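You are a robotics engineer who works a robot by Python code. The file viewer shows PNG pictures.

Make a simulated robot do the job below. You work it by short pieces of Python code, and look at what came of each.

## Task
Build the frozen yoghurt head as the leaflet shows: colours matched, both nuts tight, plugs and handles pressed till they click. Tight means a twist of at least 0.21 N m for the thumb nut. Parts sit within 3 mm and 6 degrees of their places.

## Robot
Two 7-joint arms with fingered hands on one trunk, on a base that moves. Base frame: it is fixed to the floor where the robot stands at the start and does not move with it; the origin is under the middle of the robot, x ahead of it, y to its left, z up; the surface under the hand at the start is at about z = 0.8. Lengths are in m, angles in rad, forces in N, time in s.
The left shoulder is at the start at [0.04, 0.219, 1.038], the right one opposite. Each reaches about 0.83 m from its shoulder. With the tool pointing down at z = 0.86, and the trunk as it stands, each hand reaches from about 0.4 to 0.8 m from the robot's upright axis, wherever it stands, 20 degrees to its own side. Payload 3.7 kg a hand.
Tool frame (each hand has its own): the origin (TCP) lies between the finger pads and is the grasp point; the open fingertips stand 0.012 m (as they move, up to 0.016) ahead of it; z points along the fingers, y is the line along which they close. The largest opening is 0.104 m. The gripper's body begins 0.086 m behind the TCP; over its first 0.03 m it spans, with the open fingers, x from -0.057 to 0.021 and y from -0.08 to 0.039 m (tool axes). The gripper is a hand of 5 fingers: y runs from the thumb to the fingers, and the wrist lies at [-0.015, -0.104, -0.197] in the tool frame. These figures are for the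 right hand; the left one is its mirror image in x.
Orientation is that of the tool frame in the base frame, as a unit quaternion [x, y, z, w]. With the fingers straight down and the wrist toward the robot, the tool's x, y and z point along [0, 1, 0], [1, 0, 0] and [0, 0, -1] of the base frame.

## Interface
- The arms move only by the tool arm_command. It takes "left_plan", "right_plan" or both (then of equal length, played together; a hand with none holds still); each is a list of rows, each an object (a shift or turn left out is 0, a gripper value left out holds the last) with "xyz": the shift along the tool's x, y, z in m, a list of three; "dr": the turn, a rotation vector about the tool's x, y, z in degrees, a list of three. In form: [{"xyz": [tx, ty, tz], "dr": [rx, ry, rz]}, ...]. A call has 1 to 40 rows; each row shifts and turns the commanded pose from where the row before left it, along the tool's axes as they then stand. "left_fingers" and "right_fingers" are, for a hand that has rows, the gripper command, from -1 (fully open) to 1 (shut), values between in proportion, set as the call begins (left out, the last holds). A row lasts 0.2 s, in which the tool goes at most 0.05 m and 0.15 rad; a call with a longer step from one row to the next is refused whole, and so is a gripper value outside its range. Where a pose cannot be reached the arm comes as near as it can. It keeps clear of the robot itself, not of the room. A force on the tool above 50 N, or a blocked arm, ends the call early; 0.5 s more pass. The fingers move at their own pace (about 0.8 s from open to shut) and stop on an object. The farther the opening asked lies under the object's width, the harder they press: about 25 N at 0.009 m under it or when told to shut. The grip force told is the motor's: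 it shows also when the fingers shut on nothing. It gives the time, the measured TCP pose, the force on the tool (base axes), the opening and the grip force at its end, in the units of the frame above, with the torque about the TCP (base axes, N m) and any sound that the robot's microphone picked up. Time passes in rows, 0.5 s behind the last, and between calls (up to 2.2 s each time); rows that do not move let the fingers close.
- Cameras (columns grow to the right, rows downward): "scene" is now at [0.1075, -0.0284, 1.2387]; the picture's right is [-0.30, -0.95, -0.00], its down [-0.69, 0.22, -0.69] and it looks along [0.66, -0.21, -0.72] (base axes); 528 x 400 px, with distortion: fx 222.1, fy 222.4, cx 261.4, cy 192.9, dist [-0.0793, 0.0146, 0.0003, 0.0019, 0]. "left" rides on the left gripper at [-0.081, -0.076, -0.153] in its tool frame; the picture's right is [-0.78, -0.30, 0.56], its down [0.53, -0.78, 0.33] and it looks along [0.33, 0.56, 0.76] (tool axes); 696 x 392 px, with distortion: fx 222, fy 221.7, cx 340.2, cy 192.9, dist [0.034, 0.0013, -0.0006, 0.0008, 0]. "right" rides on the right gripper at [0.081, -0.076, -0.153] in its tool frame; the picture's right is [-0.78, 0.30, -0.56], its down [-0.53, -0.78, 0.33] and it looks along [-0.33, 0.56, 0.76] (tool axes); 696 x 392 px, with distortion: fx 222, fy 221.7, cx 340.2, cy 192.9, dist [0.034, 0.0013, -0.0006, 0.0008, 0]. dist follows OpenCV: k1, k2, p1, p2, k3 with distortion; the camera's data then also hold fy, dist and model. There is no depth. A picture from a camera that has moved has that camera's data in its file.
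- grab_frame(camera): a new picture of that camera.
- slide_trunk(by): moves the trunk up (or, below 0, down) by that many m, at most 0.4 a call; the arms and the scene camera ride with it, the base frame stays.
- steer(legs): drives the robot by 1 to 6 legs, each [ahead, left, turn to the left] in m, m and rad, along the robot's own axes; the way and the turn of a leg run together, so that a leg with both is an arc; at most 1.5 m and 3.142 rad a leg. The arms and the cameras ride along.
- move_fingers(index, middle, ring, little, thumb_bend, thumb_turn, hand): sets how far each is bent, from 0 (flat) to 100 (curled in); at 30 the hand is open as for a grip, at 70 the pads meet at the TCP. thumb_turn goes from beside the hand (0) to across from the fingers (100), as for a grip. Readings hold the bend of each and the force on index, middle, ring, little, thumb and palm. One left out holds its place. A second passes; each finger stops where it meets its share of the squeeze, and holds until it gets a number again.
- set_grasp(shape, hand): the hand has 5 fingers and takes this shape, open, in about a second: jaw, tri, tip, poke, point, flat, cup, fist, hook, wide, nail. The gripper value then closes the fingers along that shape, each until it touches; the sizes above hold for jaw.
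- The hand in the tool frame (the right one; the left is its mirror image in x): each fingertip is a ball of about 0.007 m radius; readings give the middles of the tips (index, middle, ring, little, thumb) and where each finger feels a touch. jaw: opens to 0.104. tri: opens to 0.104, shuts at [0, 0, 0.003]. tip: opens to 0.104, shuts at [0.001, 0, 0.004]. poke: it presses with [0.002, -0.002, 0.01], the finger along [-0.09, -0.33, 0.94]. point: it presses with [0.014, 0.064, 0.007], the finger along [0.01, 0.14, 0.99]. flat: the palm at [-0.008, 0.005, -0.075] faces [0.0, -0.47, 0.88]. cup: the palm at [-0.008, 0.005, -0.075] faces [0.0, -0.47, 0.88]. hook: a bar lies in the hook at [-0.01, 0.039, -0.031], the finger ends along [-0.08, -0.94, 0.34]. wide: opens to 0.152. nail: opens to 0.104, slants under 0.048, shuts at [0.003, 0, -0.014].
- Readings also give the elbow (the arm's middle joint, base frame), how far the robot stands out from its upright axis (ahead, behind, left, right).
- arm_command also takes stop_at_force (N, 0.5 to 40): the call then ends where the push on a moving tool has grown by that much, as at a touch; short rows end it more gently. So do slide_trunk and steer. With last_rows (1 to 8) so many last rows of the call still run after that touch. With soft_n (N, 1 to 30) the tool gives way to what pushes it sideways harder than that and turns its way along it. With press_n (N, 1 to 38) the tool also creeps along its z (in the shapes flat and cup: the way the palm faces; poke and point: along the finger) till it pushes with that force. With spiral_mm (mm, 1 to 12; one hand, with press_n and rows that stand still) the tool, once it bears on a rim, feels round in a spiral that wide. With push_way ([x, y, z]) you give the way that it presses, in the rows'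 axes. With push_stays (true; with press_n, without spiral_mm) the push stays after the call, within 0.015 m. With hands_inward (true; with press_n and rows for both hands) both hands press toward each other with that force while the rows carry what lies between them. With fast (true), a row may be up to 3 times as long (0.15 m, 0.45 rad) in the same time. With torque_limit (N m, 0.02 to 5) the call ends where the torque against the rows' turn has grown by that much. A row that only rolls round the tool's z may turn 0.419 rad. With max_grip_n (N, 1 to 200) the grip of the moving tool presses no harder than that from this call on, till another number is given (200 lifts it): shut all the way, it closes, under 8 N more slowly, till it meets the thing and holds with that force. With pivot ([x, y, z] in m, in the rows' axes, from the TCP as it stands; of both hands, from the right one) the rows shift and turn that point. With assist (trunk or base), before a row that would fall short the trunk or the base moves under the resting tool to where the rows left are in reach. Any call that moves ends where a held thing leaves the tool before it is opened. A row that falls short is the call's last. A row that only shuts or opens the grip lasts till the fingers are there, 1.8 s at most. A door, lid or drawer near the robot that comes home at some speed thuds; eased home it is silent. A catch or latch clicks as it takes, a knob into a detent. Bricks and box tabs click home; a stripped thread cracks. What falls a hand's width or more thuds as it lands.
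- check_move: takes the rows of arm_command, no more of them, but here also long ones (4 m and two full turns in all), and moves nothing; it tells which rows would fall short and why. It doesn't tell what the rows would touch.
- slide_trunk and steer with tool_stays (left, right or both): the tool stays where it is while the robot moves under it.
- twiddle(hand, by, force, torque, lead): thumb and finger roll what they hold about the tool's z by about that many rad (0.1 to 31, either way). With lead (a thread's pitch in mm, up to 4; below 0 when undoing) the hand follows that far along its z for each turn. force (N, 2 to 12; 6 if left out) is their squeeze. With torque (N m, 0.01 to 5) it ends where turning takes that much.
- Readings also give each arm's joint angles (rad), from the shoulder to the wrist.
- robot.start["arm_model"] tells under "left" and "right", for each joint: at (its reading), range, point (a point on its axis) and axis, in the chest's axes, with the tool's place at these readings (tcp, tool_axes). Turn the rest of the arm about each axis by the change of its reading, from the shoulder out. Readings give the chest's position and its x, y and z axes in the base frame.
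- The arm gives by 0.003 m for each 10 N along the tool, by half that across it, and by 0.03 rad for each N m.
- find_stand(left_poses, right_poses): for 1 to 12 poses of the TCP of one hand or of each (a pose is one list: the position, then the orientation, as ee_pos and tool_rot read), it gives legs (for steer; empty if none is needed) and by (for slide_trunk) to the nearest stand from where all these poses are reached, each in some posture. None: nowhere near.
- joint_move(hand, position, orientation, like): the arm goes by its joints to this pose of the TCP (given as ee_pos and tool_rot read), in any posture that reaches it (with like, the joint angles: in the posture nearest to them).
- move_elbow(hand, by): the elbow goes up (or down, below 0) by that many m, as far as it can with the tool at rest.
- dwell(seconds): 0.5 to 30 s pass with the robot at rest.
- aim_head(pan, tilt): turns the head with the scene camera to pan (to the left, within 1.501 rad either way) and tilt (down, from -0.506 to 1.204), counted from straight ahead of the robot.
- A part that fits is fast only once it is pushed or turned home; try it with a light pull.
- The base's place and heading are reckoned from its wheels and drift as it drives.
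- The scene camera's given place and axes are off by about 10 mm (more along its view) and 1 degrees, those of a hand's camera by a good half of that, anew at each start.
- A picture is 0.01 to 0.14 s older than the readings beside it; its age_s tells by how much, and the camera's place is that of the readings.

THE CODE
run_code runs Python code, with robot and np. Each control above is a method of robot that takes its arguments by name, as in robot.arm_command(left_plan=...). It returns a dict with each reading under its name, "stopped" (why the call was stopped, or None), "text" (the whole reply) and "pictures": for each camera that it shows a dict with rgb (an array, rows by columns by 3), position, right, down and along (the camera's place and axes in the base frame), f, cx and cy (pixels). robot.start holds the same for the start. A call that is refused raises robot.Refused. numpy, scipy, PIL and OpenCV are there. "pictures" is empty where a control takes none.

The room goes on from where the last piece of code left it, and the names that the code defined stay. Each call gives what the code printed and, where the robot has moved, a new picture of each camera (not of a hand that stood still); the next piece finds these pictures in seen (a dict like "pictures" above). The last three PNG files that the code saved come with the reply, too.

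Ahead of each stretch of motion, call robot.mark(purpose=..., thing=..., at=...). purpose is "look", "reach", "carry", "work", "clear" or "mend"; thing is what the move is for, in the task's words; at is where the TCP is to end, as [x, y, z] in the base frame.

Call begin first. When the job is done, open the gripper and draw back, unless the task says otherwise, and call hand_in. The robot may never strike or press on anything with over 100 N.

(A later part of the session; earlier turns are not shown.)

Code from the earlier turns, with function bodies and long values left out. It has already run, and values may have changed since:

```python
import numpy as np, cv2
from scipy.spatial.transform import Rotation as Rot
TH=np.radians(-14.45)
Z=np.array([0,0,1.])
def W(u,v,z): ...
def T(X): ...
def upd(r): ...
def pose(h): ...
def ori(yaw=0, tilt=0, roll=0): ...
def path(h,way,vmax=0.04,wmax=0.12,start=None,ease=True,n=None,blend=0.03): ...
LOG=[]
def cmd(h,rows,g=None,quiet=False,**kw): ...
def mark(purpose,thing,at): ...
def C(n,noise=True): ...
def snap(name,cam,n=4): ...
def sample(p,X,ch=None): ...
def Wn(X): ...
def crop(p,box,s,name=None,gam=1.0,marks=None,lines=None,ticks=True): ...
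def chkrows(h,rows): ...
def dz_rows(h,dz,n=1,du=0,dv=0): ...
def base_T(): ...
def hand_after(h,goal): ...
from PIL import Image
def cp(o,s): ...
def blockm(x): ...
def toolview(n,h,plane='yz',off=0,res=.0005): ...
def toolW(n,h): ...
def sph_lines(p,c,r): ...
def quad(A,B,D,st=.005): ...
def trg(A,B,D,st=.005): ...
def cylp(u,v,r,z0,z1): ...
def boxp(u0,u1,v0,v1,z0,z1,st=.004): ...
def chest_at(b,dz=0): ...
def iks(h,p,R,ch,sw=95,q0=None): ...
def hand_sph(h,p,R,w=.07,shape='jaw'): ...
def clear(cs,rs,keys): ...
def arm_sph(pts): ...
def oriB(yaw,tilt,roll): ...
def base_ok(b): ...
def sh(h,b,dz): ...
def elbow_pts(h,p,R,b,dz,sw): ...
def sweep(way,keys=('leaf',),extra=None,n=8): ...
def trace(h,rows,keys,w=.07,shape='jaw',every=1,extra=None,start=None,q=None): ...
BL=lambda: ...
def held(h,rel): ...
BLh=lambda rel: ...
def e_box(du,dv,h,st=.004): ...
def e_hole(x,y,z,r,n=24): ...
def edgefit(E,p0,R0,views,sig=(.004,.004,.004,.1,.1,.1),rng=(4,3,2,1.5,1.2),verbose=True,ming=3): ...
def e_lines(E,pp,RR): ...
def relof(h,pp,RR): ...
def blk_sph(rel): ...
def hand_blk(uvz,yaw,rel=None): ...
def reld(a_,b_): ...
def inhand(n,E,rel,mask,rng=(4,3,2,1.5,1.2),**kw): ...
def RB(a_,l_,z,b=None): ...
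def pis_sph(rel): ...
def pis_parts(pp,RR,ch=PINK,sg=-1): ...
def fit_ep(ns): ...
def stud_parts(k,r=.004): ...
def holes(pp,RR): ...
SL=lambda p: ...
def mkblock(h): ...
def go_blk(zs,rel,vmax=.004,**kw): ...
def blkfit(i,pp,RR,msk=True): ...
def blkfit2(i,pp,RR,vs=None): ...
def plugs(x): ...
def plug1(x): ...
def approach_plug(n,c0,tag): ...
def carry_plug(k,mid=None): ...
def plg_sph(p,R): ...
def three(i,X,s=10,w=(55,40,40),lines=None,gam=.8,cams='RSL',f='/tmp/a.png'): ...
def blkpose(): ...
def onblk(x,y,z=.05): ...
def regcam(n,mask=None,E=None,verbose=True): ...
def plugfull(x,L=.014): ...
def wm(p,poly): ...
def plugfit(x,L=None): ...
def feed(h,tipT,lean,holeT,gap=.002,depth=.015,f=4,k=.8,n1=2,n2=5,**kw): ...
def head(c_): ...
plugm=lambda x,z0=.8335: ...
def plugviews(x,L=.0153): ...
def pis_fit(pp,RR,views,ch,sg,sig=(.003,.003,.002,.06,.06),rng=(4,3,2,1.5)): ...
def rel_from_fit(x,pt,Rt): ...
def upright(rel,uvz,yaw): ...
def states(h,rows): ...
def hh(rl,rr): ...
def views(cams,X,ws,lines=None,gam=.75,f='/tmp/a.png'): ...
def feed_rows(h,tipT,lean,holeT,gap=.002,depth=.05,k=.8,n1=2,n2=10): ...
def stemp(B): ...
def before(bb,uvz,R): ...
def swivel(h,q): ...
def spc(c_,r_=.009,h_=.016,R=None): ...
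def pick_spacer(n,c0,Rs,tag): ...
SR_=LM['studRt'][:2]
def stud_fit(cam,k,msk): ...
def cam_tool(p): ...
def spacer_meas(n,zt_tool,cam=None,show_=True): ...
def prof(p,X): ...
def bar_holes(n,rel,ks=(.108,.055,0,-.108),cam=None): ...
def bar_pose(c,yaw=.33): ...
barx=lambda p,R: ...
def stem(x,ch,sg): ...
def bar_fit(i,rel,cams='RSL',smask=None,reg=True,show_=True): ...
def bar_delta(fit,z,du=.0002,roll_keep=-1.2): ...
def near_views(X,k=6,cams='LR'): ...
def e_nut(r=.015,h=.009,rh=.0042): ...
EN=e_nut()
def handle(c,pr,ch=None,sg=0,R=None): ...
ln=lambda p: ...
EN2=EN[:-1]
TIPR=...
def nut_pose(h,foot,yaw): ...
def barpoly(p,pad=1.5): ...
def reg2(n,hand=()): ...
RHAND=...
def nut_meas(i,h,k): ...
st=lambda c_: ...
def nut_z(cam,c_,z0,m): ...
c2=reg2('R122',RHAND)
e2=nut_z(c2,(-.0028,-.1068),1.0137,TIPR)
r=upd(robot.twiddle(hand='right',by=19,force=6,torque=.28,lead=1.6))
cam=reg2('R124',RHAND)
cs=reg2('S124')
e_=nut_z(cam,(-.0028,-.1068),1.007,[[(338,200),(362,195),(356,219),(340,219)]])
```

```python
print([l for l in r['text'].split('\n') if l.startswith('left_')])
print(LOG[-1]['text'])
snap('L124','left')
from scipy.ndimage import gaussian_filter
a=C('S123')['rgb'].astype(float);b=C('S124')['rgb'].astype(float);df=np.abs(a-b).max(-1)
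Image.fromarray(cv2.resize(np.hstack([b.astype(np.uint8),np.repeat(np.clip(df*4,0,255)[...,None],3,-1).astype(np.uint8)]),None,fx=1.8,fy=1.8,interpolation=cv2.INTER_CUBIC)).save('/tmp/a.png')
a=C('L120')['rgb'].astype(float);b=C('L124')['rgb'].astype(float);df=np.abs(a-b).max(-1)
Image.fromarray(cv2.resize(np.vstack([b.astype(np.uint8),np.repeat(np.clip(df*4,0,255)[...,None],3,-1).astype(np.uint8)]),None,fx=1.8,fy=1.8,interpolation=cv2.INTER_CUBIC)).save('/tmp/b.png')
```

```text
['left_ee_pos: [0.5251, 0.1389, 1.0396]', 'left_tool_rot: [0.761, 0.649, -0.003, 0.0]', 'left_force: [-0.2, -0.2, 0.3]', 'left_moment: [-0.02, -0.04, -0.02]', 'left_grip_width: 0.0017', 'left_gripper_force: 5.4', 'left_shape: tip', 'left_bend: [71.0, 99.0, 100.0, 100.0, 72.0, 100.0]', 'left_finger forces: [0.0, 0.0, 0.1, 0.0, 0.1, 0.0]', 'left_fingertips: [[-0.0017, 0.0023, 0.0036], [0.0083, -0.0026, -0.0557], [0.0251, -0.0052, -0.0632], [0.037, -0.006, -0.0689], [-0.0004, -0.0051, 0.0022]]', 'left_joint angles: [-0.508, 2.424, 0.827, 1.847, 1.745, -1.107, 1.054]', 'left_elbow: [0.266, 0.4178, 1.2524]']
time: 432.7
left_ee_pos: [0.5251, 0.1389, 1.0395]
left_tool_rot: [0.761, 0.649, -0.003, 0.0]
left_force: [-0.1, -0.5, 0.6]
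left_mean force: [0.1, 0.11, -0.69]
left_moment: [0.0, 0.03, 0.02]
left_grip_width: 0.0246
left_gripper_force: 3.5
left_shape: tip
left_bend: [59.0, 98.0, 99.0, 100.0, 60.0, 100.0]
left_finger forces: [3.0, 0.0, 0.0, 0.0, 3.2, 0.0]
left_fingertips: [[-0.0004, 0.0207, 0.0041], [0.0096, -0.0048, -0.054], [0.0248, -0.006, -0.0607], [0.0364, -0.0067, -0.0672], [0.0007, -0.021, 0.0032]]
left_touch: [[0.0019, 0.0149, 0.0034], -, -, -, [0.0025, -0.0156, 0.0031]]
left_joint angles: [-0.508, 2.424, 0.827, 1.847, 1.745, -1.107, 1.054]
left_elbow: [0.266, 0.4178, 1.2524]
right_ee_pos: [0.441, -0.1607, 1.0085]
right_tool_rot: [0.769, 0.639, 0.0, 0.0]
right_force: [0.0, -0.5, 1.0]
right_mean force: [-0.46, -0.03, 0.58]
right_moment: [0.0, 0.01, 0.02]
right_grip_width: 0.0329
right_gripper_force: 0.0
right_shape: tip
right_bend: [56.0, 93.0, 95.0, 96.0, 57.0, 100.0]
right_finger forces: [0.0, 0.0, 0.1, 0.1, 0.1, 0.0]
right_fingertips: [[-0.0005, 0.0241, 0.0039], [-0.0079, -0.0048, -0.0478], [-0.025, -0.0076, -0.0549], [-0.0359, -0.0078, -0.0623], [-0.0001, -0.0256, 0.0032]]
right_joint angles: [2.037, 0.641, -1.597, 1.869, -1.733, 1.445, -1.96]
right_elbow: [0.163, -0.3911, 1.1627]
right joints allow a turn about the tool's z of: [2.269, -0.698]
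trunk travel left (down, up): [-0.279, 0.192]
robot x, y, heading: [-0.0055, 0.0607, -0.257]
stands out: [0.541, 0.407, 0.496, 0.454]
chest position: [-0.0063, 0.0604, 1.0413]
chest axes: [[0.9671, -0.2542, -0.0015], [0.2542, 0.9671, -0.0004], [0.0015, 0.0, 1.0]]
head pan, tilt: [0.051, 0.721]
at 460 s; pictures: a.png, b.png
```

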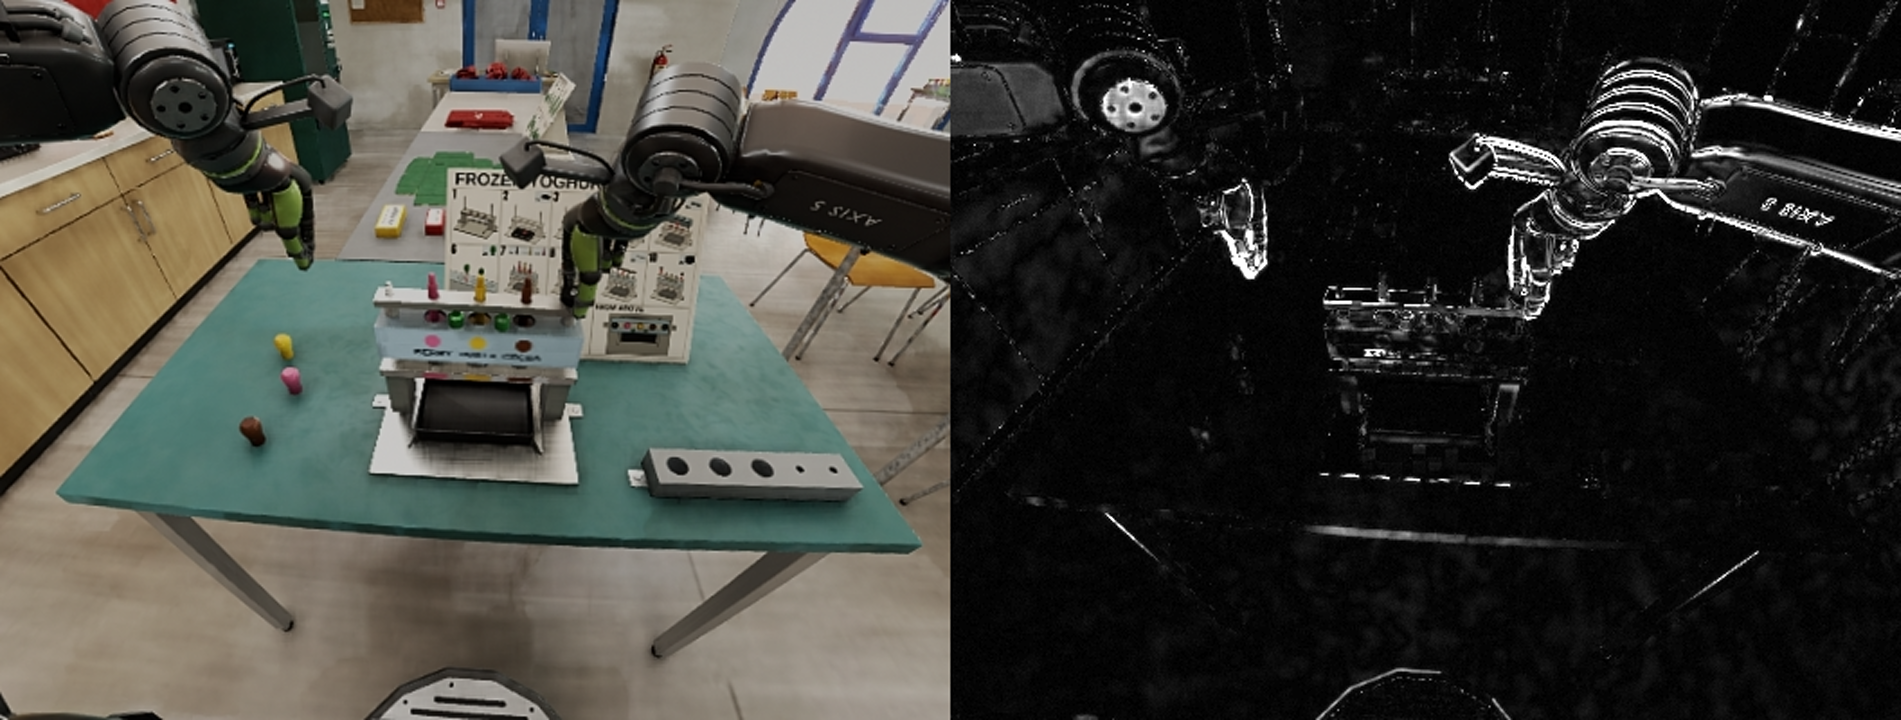

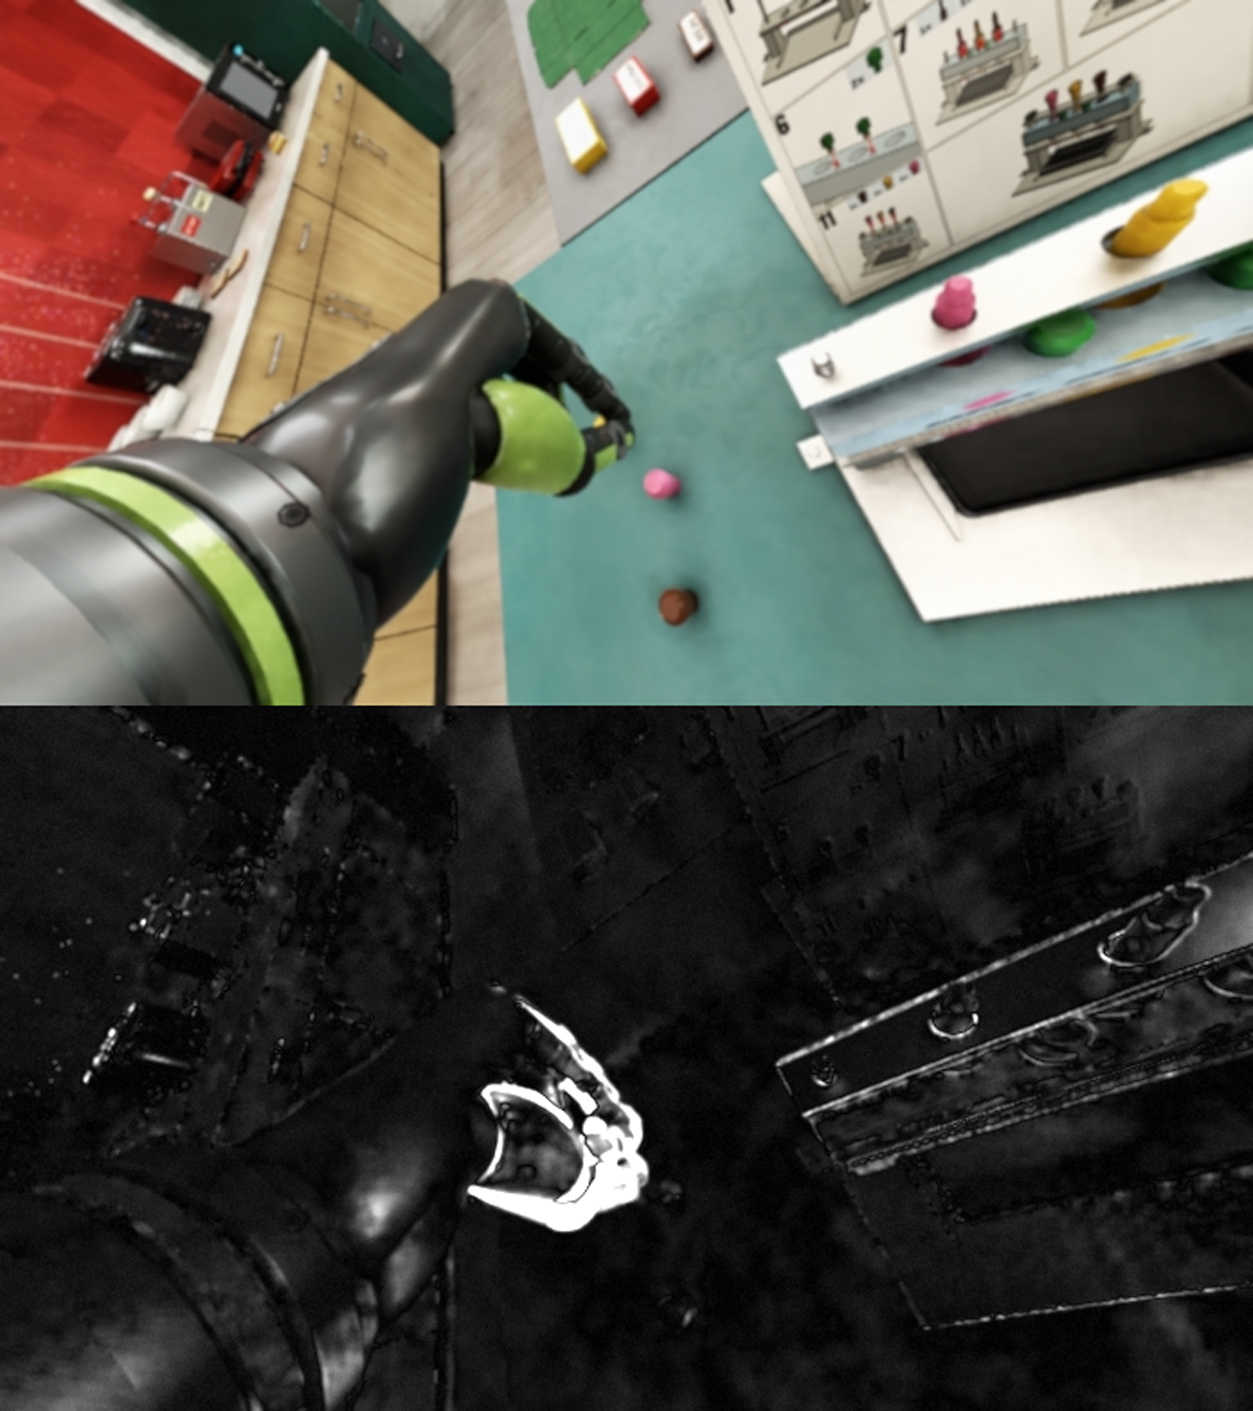

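```python
for c_,n in(('right','R'),('left','L'),('scene','S')): snap(n+'125',c_,n=6)
def dif(n0,n1,k=5):
    a=C(n0)['rgb'].astype(float);b=C(n1)['rgb'].astype(float);df=gaussian_filter((a-b).mean(-1),.8)
    return np.repeat(np.clip(df*k,0,255)[...,None],3,-1).astype(np.uint8)
Image.fromarray(cv2.resize(C('S125')['rgb'],None,fx=3,fy=3,interpolation=cv2.INTER_CUBIC)).save('/tmp/a.png')
Image.fromarray(cv2.resize(np.vstack([np.pad(dif('S123','S125'),((0,0),(0,168),(0,0))),dif('L120','L125')]),None,fx=1.8,fy=1.8)).save('/tmp/b.png')
Image.fromarray(cv2.resize(C('R125')['rgb'],None,fx=2.5,fy=2.5,interpolation=cv2.INTER_CUBIC)).save('/tmp/c.png')
```

```text
at 460 s; pictures: a.png, b.png, c.png
```

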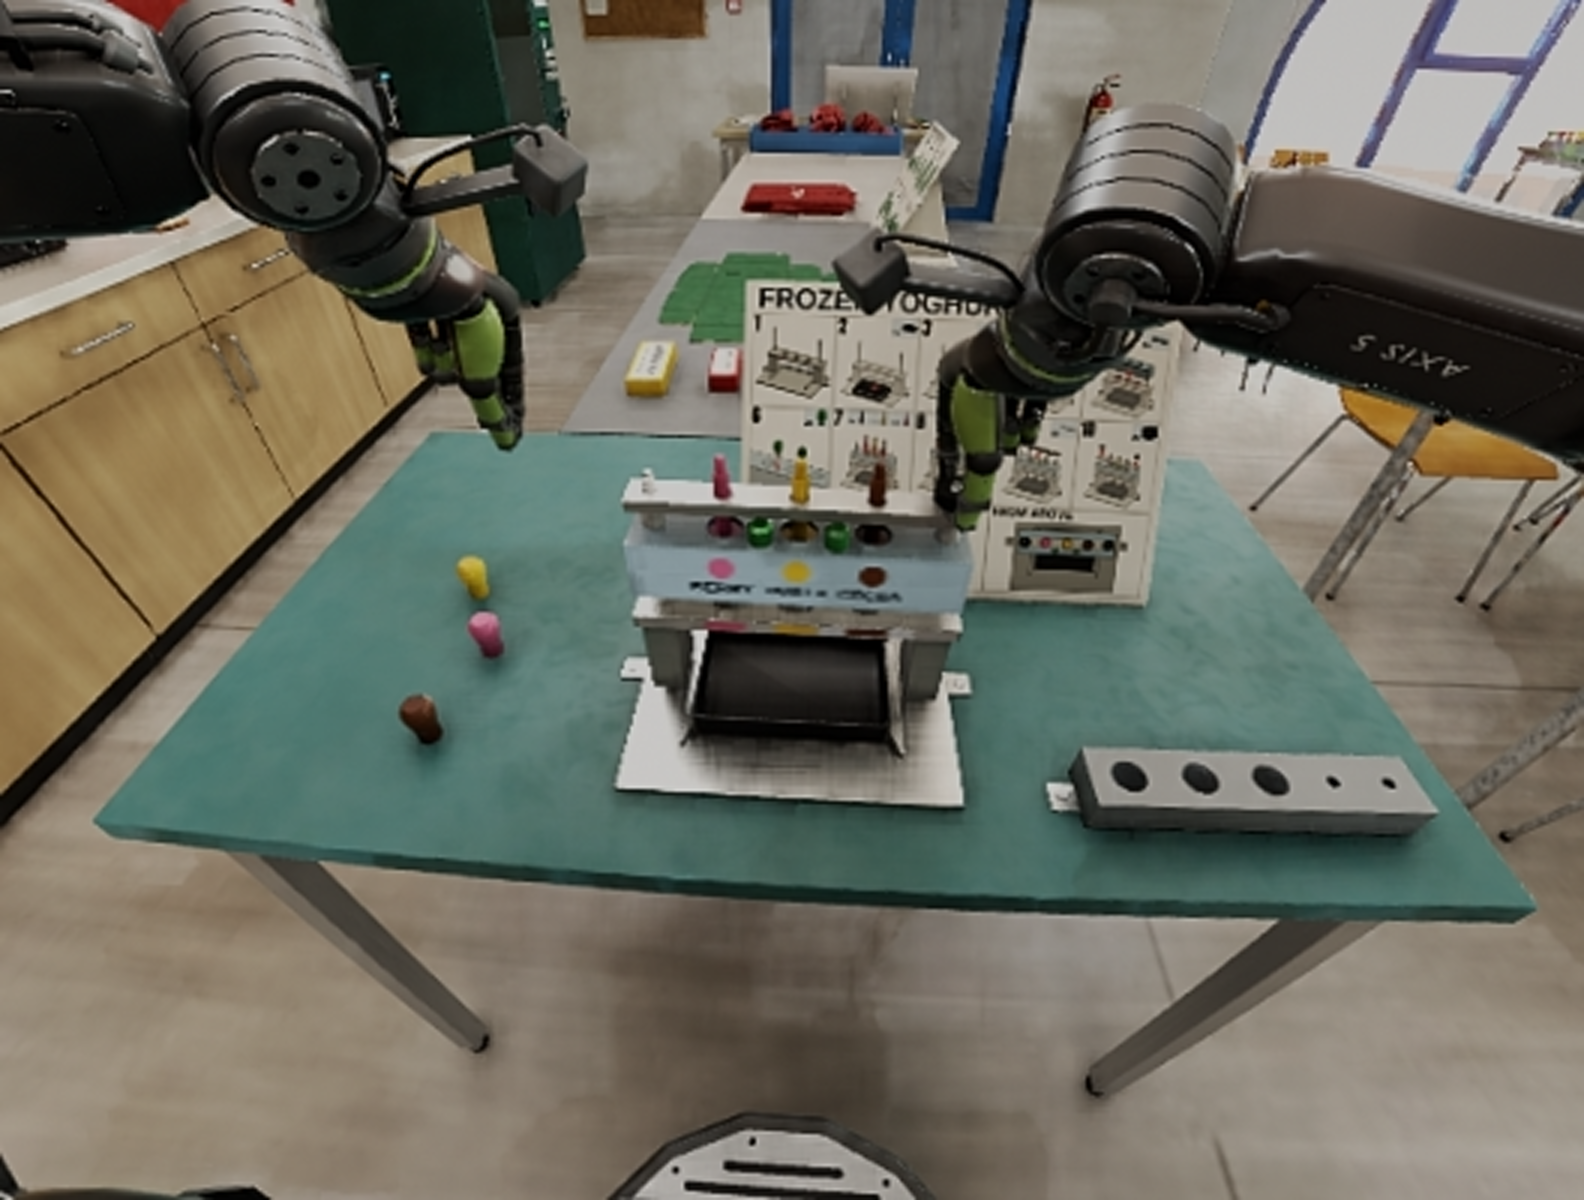

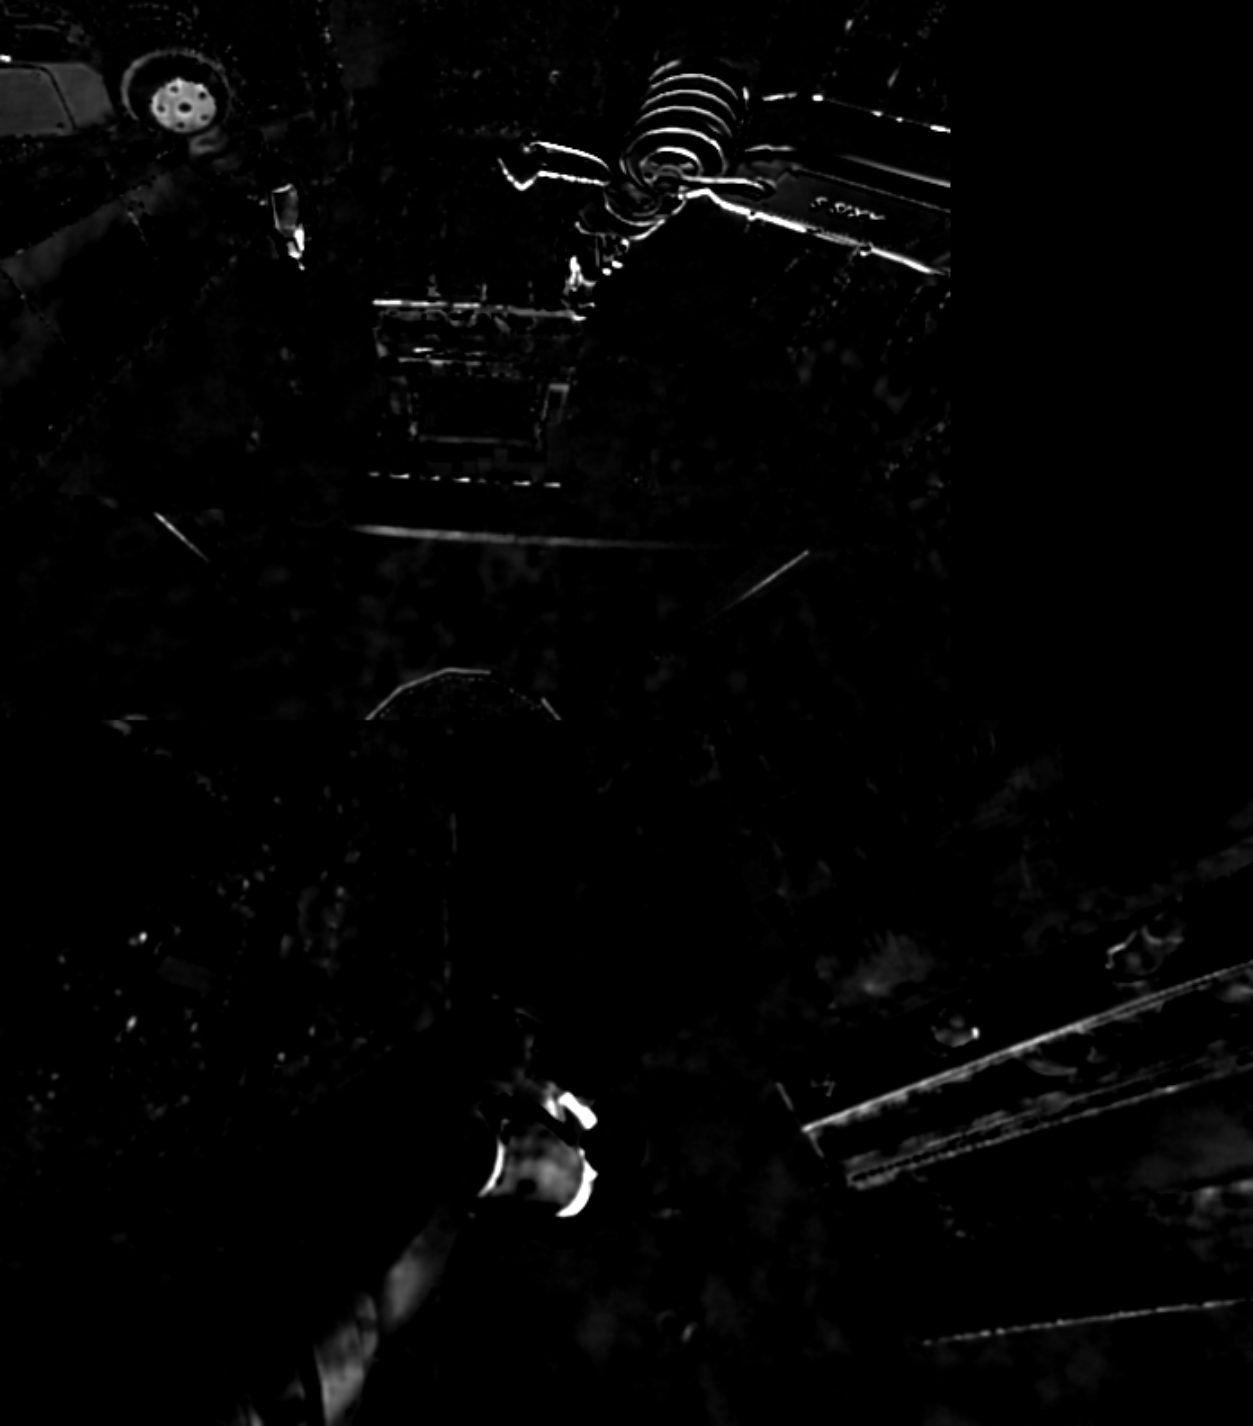

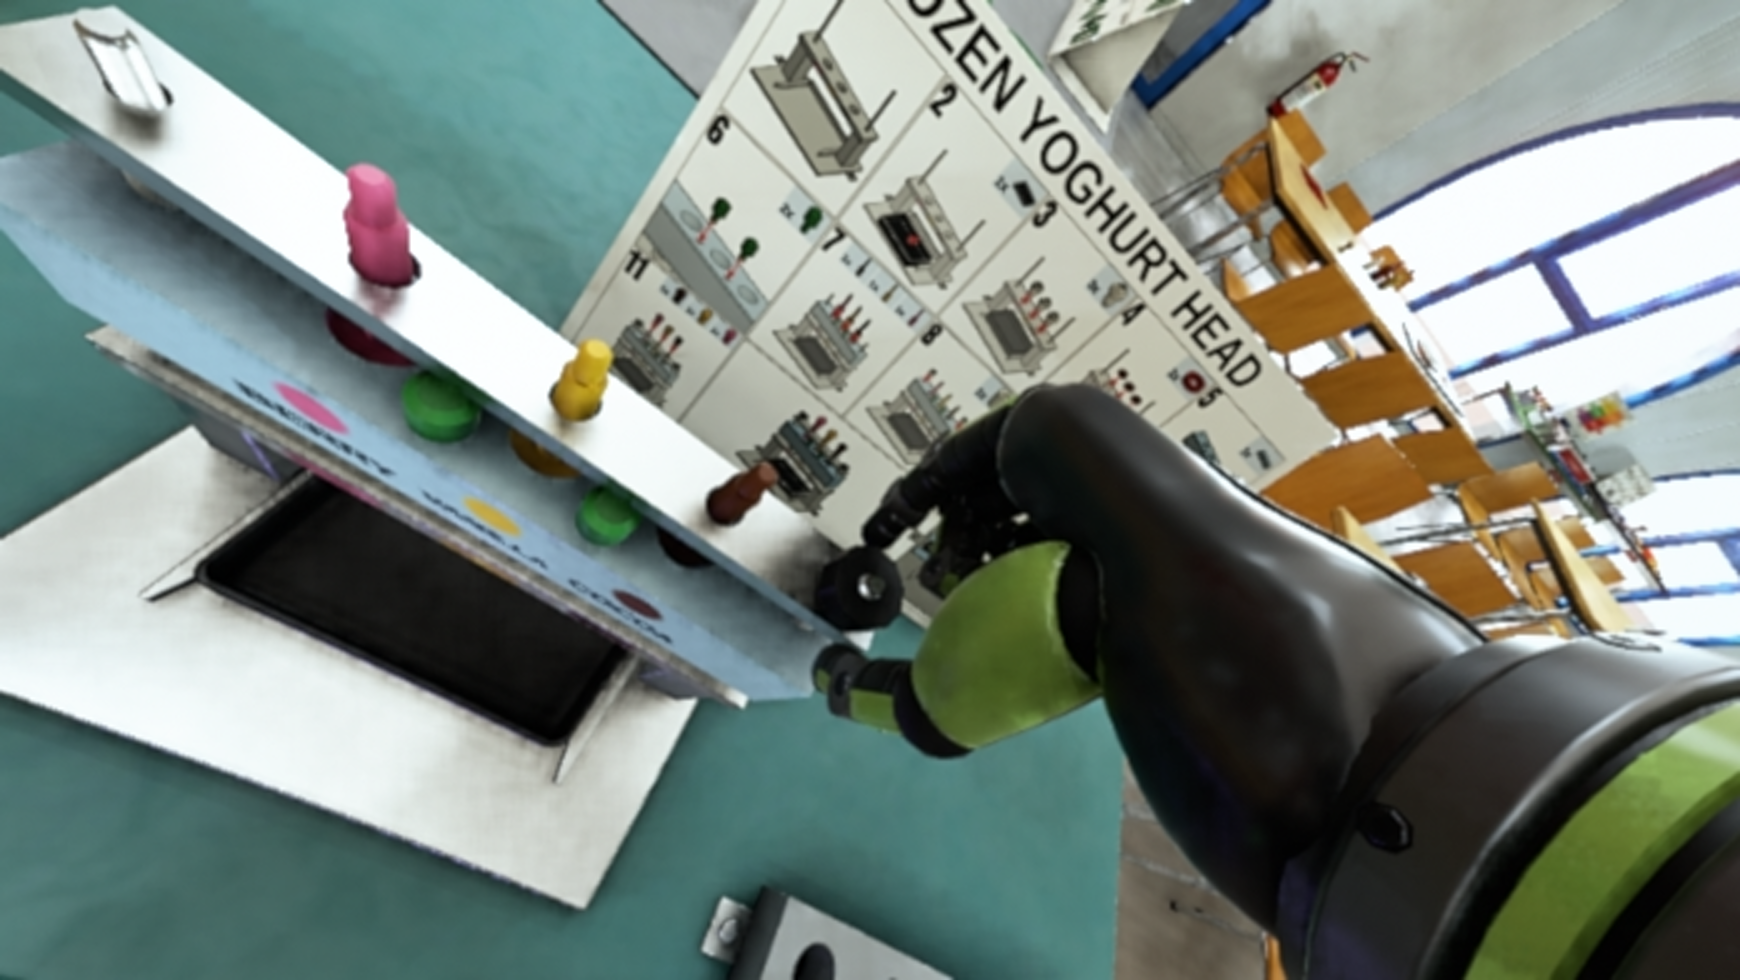

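```python
mark('work','thumb nut',pose('right')[0])
r=upd(robot.twiddle(hand='right',by=6,force=7,torque=.28,lead=1.0))
print([l for l in r['text'].split('\n') if not l.startswith(('left_','chest','robot','stands','trunk','head'))])
for c_,n in(('right','R'),('scene','S')): snap(n+'126',c_)
cam=reg2('R126',RHAND);cs=reg2('S126')
e_=nut_z(cam,(-.0028,-.1068),1.007,[[(338,200),(362,195),(356,219),(340,219)]])
views([cam,cs],W(*SR_,1.008),(30,18),None,gam=.6)
```

```text
['time: 505.5', 'right_ee_pos: [0.4314, -0.1547, 1.004]', 'right_tool_rot: [0.997, -0.079, 0.002, 0.0]', 'right_force: [-4.5, 2.5, 0.8]', 'right_mean force: [-3.47, 1.13, 0.42]', 'right_moment: [0.08, 0.05, 0.14]', 'right_grip_width: 0.0352', 'right_gripper_force: 0.0', 'right_shape: tip', 'right_bend: [56.0, 93.0, 95.0, 96.0, 56.0, 100.0]', 'right_finger forces: [0.0, 0.0, 0.0, 0.0, 4.5, 0.0]', 'right_fingertips: [[0.0003, 0.0251, 0.0043], [-0.0087, -0.003, -0.0472], [-0.0253, -0.0072, -0.0556], [-0.0359, -0.0078, -0.0623], [-0.0009, -0.0285, 0.004]]', 'right_touch: [-, -, -, -, [0.0018, -0.033, 0.0117]]', 'right_joint angles: [2.187, 0.148, -1.927, 1.381, -1.302, 2.009, -0.649]', 'right_elbow: [0.222, -0.2546, 1.2196]', 'fingers rolled: 6.004', 'strokes: 10']
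R126 refined on 11 [ 1.4  0.5  0.4 -0.7  0.3  0.4]
R126 shift [ 0.6  0.1 -0.6] rot [ 0.02  0.13 -0.04]
S126 refined on 11 [ 0.3 -0.3 -0.  -0.3 -0.3 -0.4]
S126 shift [-0.6  0.5 -0.7] rot [-0.46  0.13  0.39]
pos [-0.0027 -0.1069  1.0075] rot(u,v,z) deg [ 0.01 -0.01 -0.28] sd [0.17 0.14 0.32] [0.11 0.11 2.37] pts 37 inl 30
pos [-0.0028 -0.1069  1.0075] rot(u,v,z) deg [ 0.01 -0.01 -0.88] sd [0.16 0.14 0.32] [0.11 0.11 2.54] pts 41 inl 34
pos [-0.0027 -0.1069  1.0075] rot(u,v,z) deg [ 0.01 -0.01 34.13] sd [0.16 0.14 0.31] [0.11 0.11 2.44] pts 40 inl 34
origin 309 194 scale 10; origin 301 144 scale 17;
at 506 s; pictures: scene, right, a.png
```

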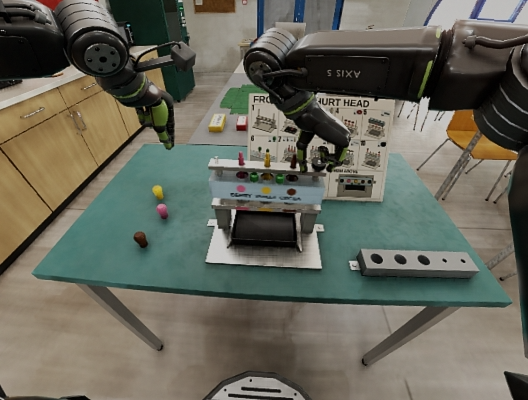

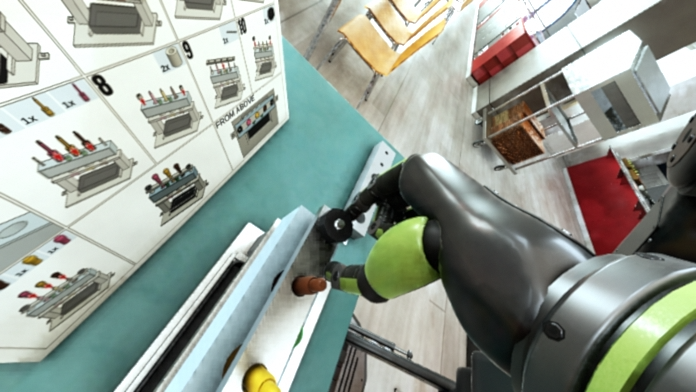

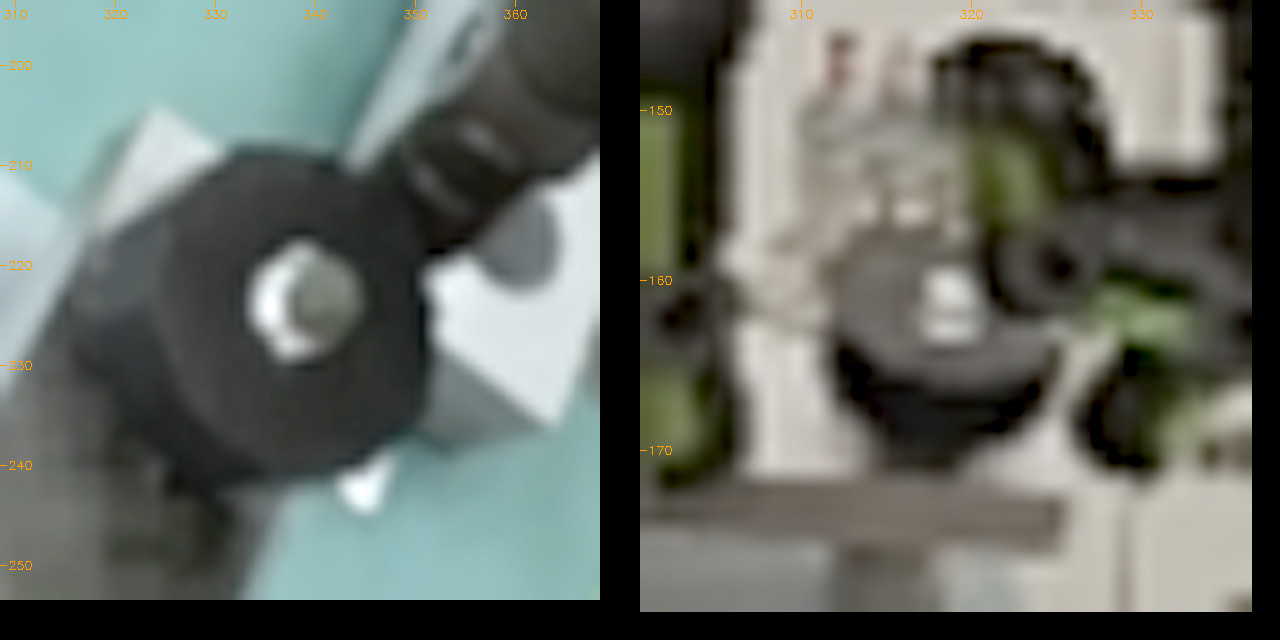

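```python
def floormap(names,u=(-1.2,1.2),v=(-1.0,1.9),res=.004,z=.006):
    us=np.arange(u[1],u[0],-res);vs=np.arange(v[1],v[0],-res);uu,vv=np.meshgrid(us,vs,indexing='ij');X=Wn(np.stack([uu,vv,0*uu+z],-1));o=[]
    for n in names:
        p=C(n);im,ok=sample(p,X);dd=X-p['position'];ok=ok&((dd@p['along'])>.45*np.linalg.norm(dd,axis=-1));im=np.where(ok[...,None],im,0).clip(0,255).astype(np.uint8).copy()
        f=lambda a,b:(int((v[1]-b)/res),int((u[1]-a)/res))
        cv2.rectangle(im,f(.41,.54),f(-.19,-.54),(255,0,0),1)
        for a in np.arange(np.ceil(u[0]*5)/5,u[1],.2): cv2.putText(im,'%.1f'%a,(2,f(a,0)[1]),0,.4,(255,160,0),1)
        for b in np.arange(np.ceil(v[0]*5)/5,v[1],.2): cv2.putText(im,'%.1f'%b,(f(0,b)[0]-8,12),0,.4,(255,160,0),1)
        o.append(im)
    return o
snap('L126','left')
Image.fromarray(np.hstack(floormap(['S126','L126']))).save('/tmp/a.png')
print(T(pose('right')[0]),np.degrees((pose('right')[1]*ori(0).inv()).as_rotvec()))
```

```text
[-0.0171 -0.102   1.004 ] [  0.1528  -0.1992 -84.0584]
at 506 s; pictures: a.png
```

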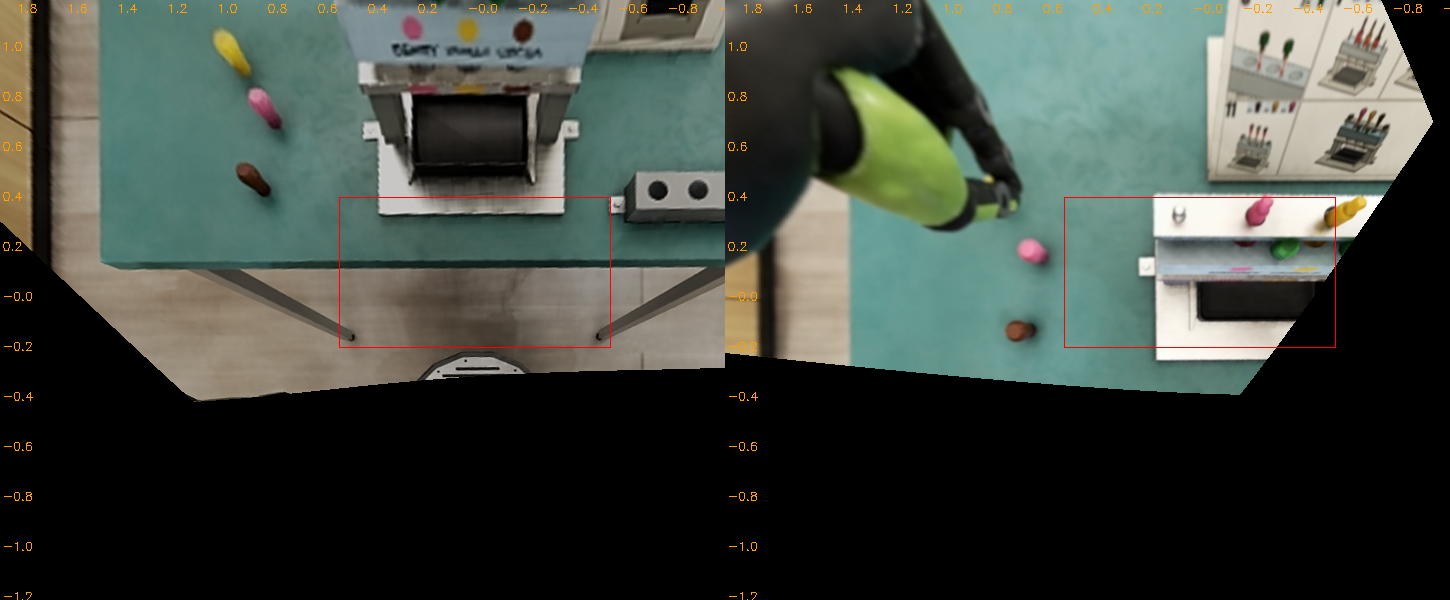

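```python
p,R=pose('right');wt=(W(*RB(.37,-.22,1.08)),ori(0))
rr=dz_rows('right',.012,1)+dz_rows('right',.036,2);s_=states('right',rr)[-1]
rr+=path('right',[(W(-.04,-.14,1.08),ori(-60)),wt],start=s_,vmax=.04,wmax=.14,blend=.04)
trace('right',rr,('stems','studs','bar'),w=.036,shape='tri',every=2)
hh([{}]*len(rr),rr)
print(chkrows('right',rr)[:300])
```

```text
0 [-0.017 -0.102  1.016] [ 2.21  0.14 -1.94  1.36 -1.28  2.01 -0.67] e 0.000 {'stems': (0.01, 13), 'studs': (0.008, 15), 'bar': (0.009, 15)}
2 [-0.017 -0.102  1.052] [ 2.31  0.1  -2.01  1.28 -1.2   2.01 -0.77] e 0.000 {'stems': (0.026, 12), 'studs': (0.03, 15), 'bar': (0.044, 15)}
4 [-0.028 -0.12   1.065] [ 2.32  0.23 -1.9   1.45 -1.32  2.01 -0.89] e 0.000 {'stems': (0.054, 12), 'studs': (0.05, 15), 'bar': (0.06, 15)}
6 [-0.043 -0.14   1.076] [ 2.41  0.37 -1.9   1.64 -1.36  1.89 -1.09] e 0.000 {'stems': (0.086, 12), 'studs': (0.069, 15), 'bar': (0.075, 15)}
8 [-0.064 -0.165  1.08 ] [ 2.54  0.52 -1.96  1.84 -1.37  1.73 -1.31] e 0.000 {'stems': (0.123, 12), 'studs': (0.089, 15), 'bar': (0.09, 15)}
10 [-0.086 -0.187  1.08 ] [ 2.71  0.67 -2.08  2.   -1.34  1.52 -1.56] e 0.000 {'stems': (0.145, 15), 'studs': (0.108, 15), 'bar': (0.105, 15)}
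12 [-0.108 -0.209  1.08 ] [ 2.95  0.77 -2.32  2.1  -1.26  1.28 -1.89] e 0.000 {'stems': (0.166, 15), 'studs': (0.129, 15), 'bar': (0.123, 15)}
14 [-0.124 -0.225  1.08 ] [ 2.97  0.93 -2.29  2.15 -1.25  1.29 -2.13] e 0.000 {'stems': (0.182, 16), 'studs': (0.147, 15), 'bar': (0.139, 15)}
hand to hand [0.04 0.05 0.05 0.06 0.08 0.1  0.11 0.11 0.12 0.13 0.15 0.17 0.19 0.22 0.24]
every row is in reach
right fingertips at the last pose, as now bent (base frame): [[0.32, -0.254, 1.077], [0.291, -0.254, 1.128], [0.283, -0.27, 1.137], [0.279, -0.28, 1.143], [0.268, -0.241, 1.077]]
at 506 s; pictures: scene
```

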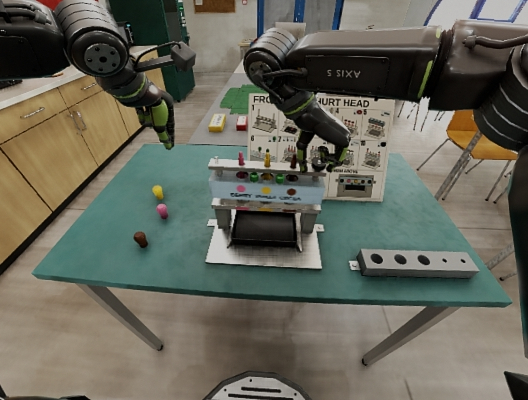

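```python
rr=path('right',[(p+Z*.012,ori(-82)),(p+Z*.05,ori(-72)),(W(-.04,-.14,1.08),ori(-55)),wt],vmax=.036,wmax=.135,blend=.012)
mark('clear','thumb nut',wt[0])
r=cmd('right',rr)
snap('R127','right');snap('S127','scene')
mark('mend','thumb nut',pose('left')[0])
r=upd(robot.aim_head(pan=1.1,tilt=1.1))
snap('S128','scene')
Image.fromarray(np.hstack(floormap(['S128','R127']))).save('/tmp/a.png')
Image.fromarray(cv2.resize(C('S128')['rgb'],None,fx=3,fy=3,interpolation=cv2.INTER_CUBIC)).save('/tmp/b.png')
Image.fromarray(crop(C('S127'),(195,135,335,215),12)).save('/tmp/c.png')
```

```text
right T [-0.1242 -0.2283  1.0821] F [-0.4, 0.0, 0.9] M [0.01, 0.02, 0.05] w 0.034 gf 0.1 ff [0.1, 0.0, 0.1, 0.0, 0.0, 0.0]
stopped: None | time: 508.7 | right joints allow a turn about the tool's z of: [2.269, -0.698]
at 510 s; pictures: scene, right, a.png, b.png, c.png
```

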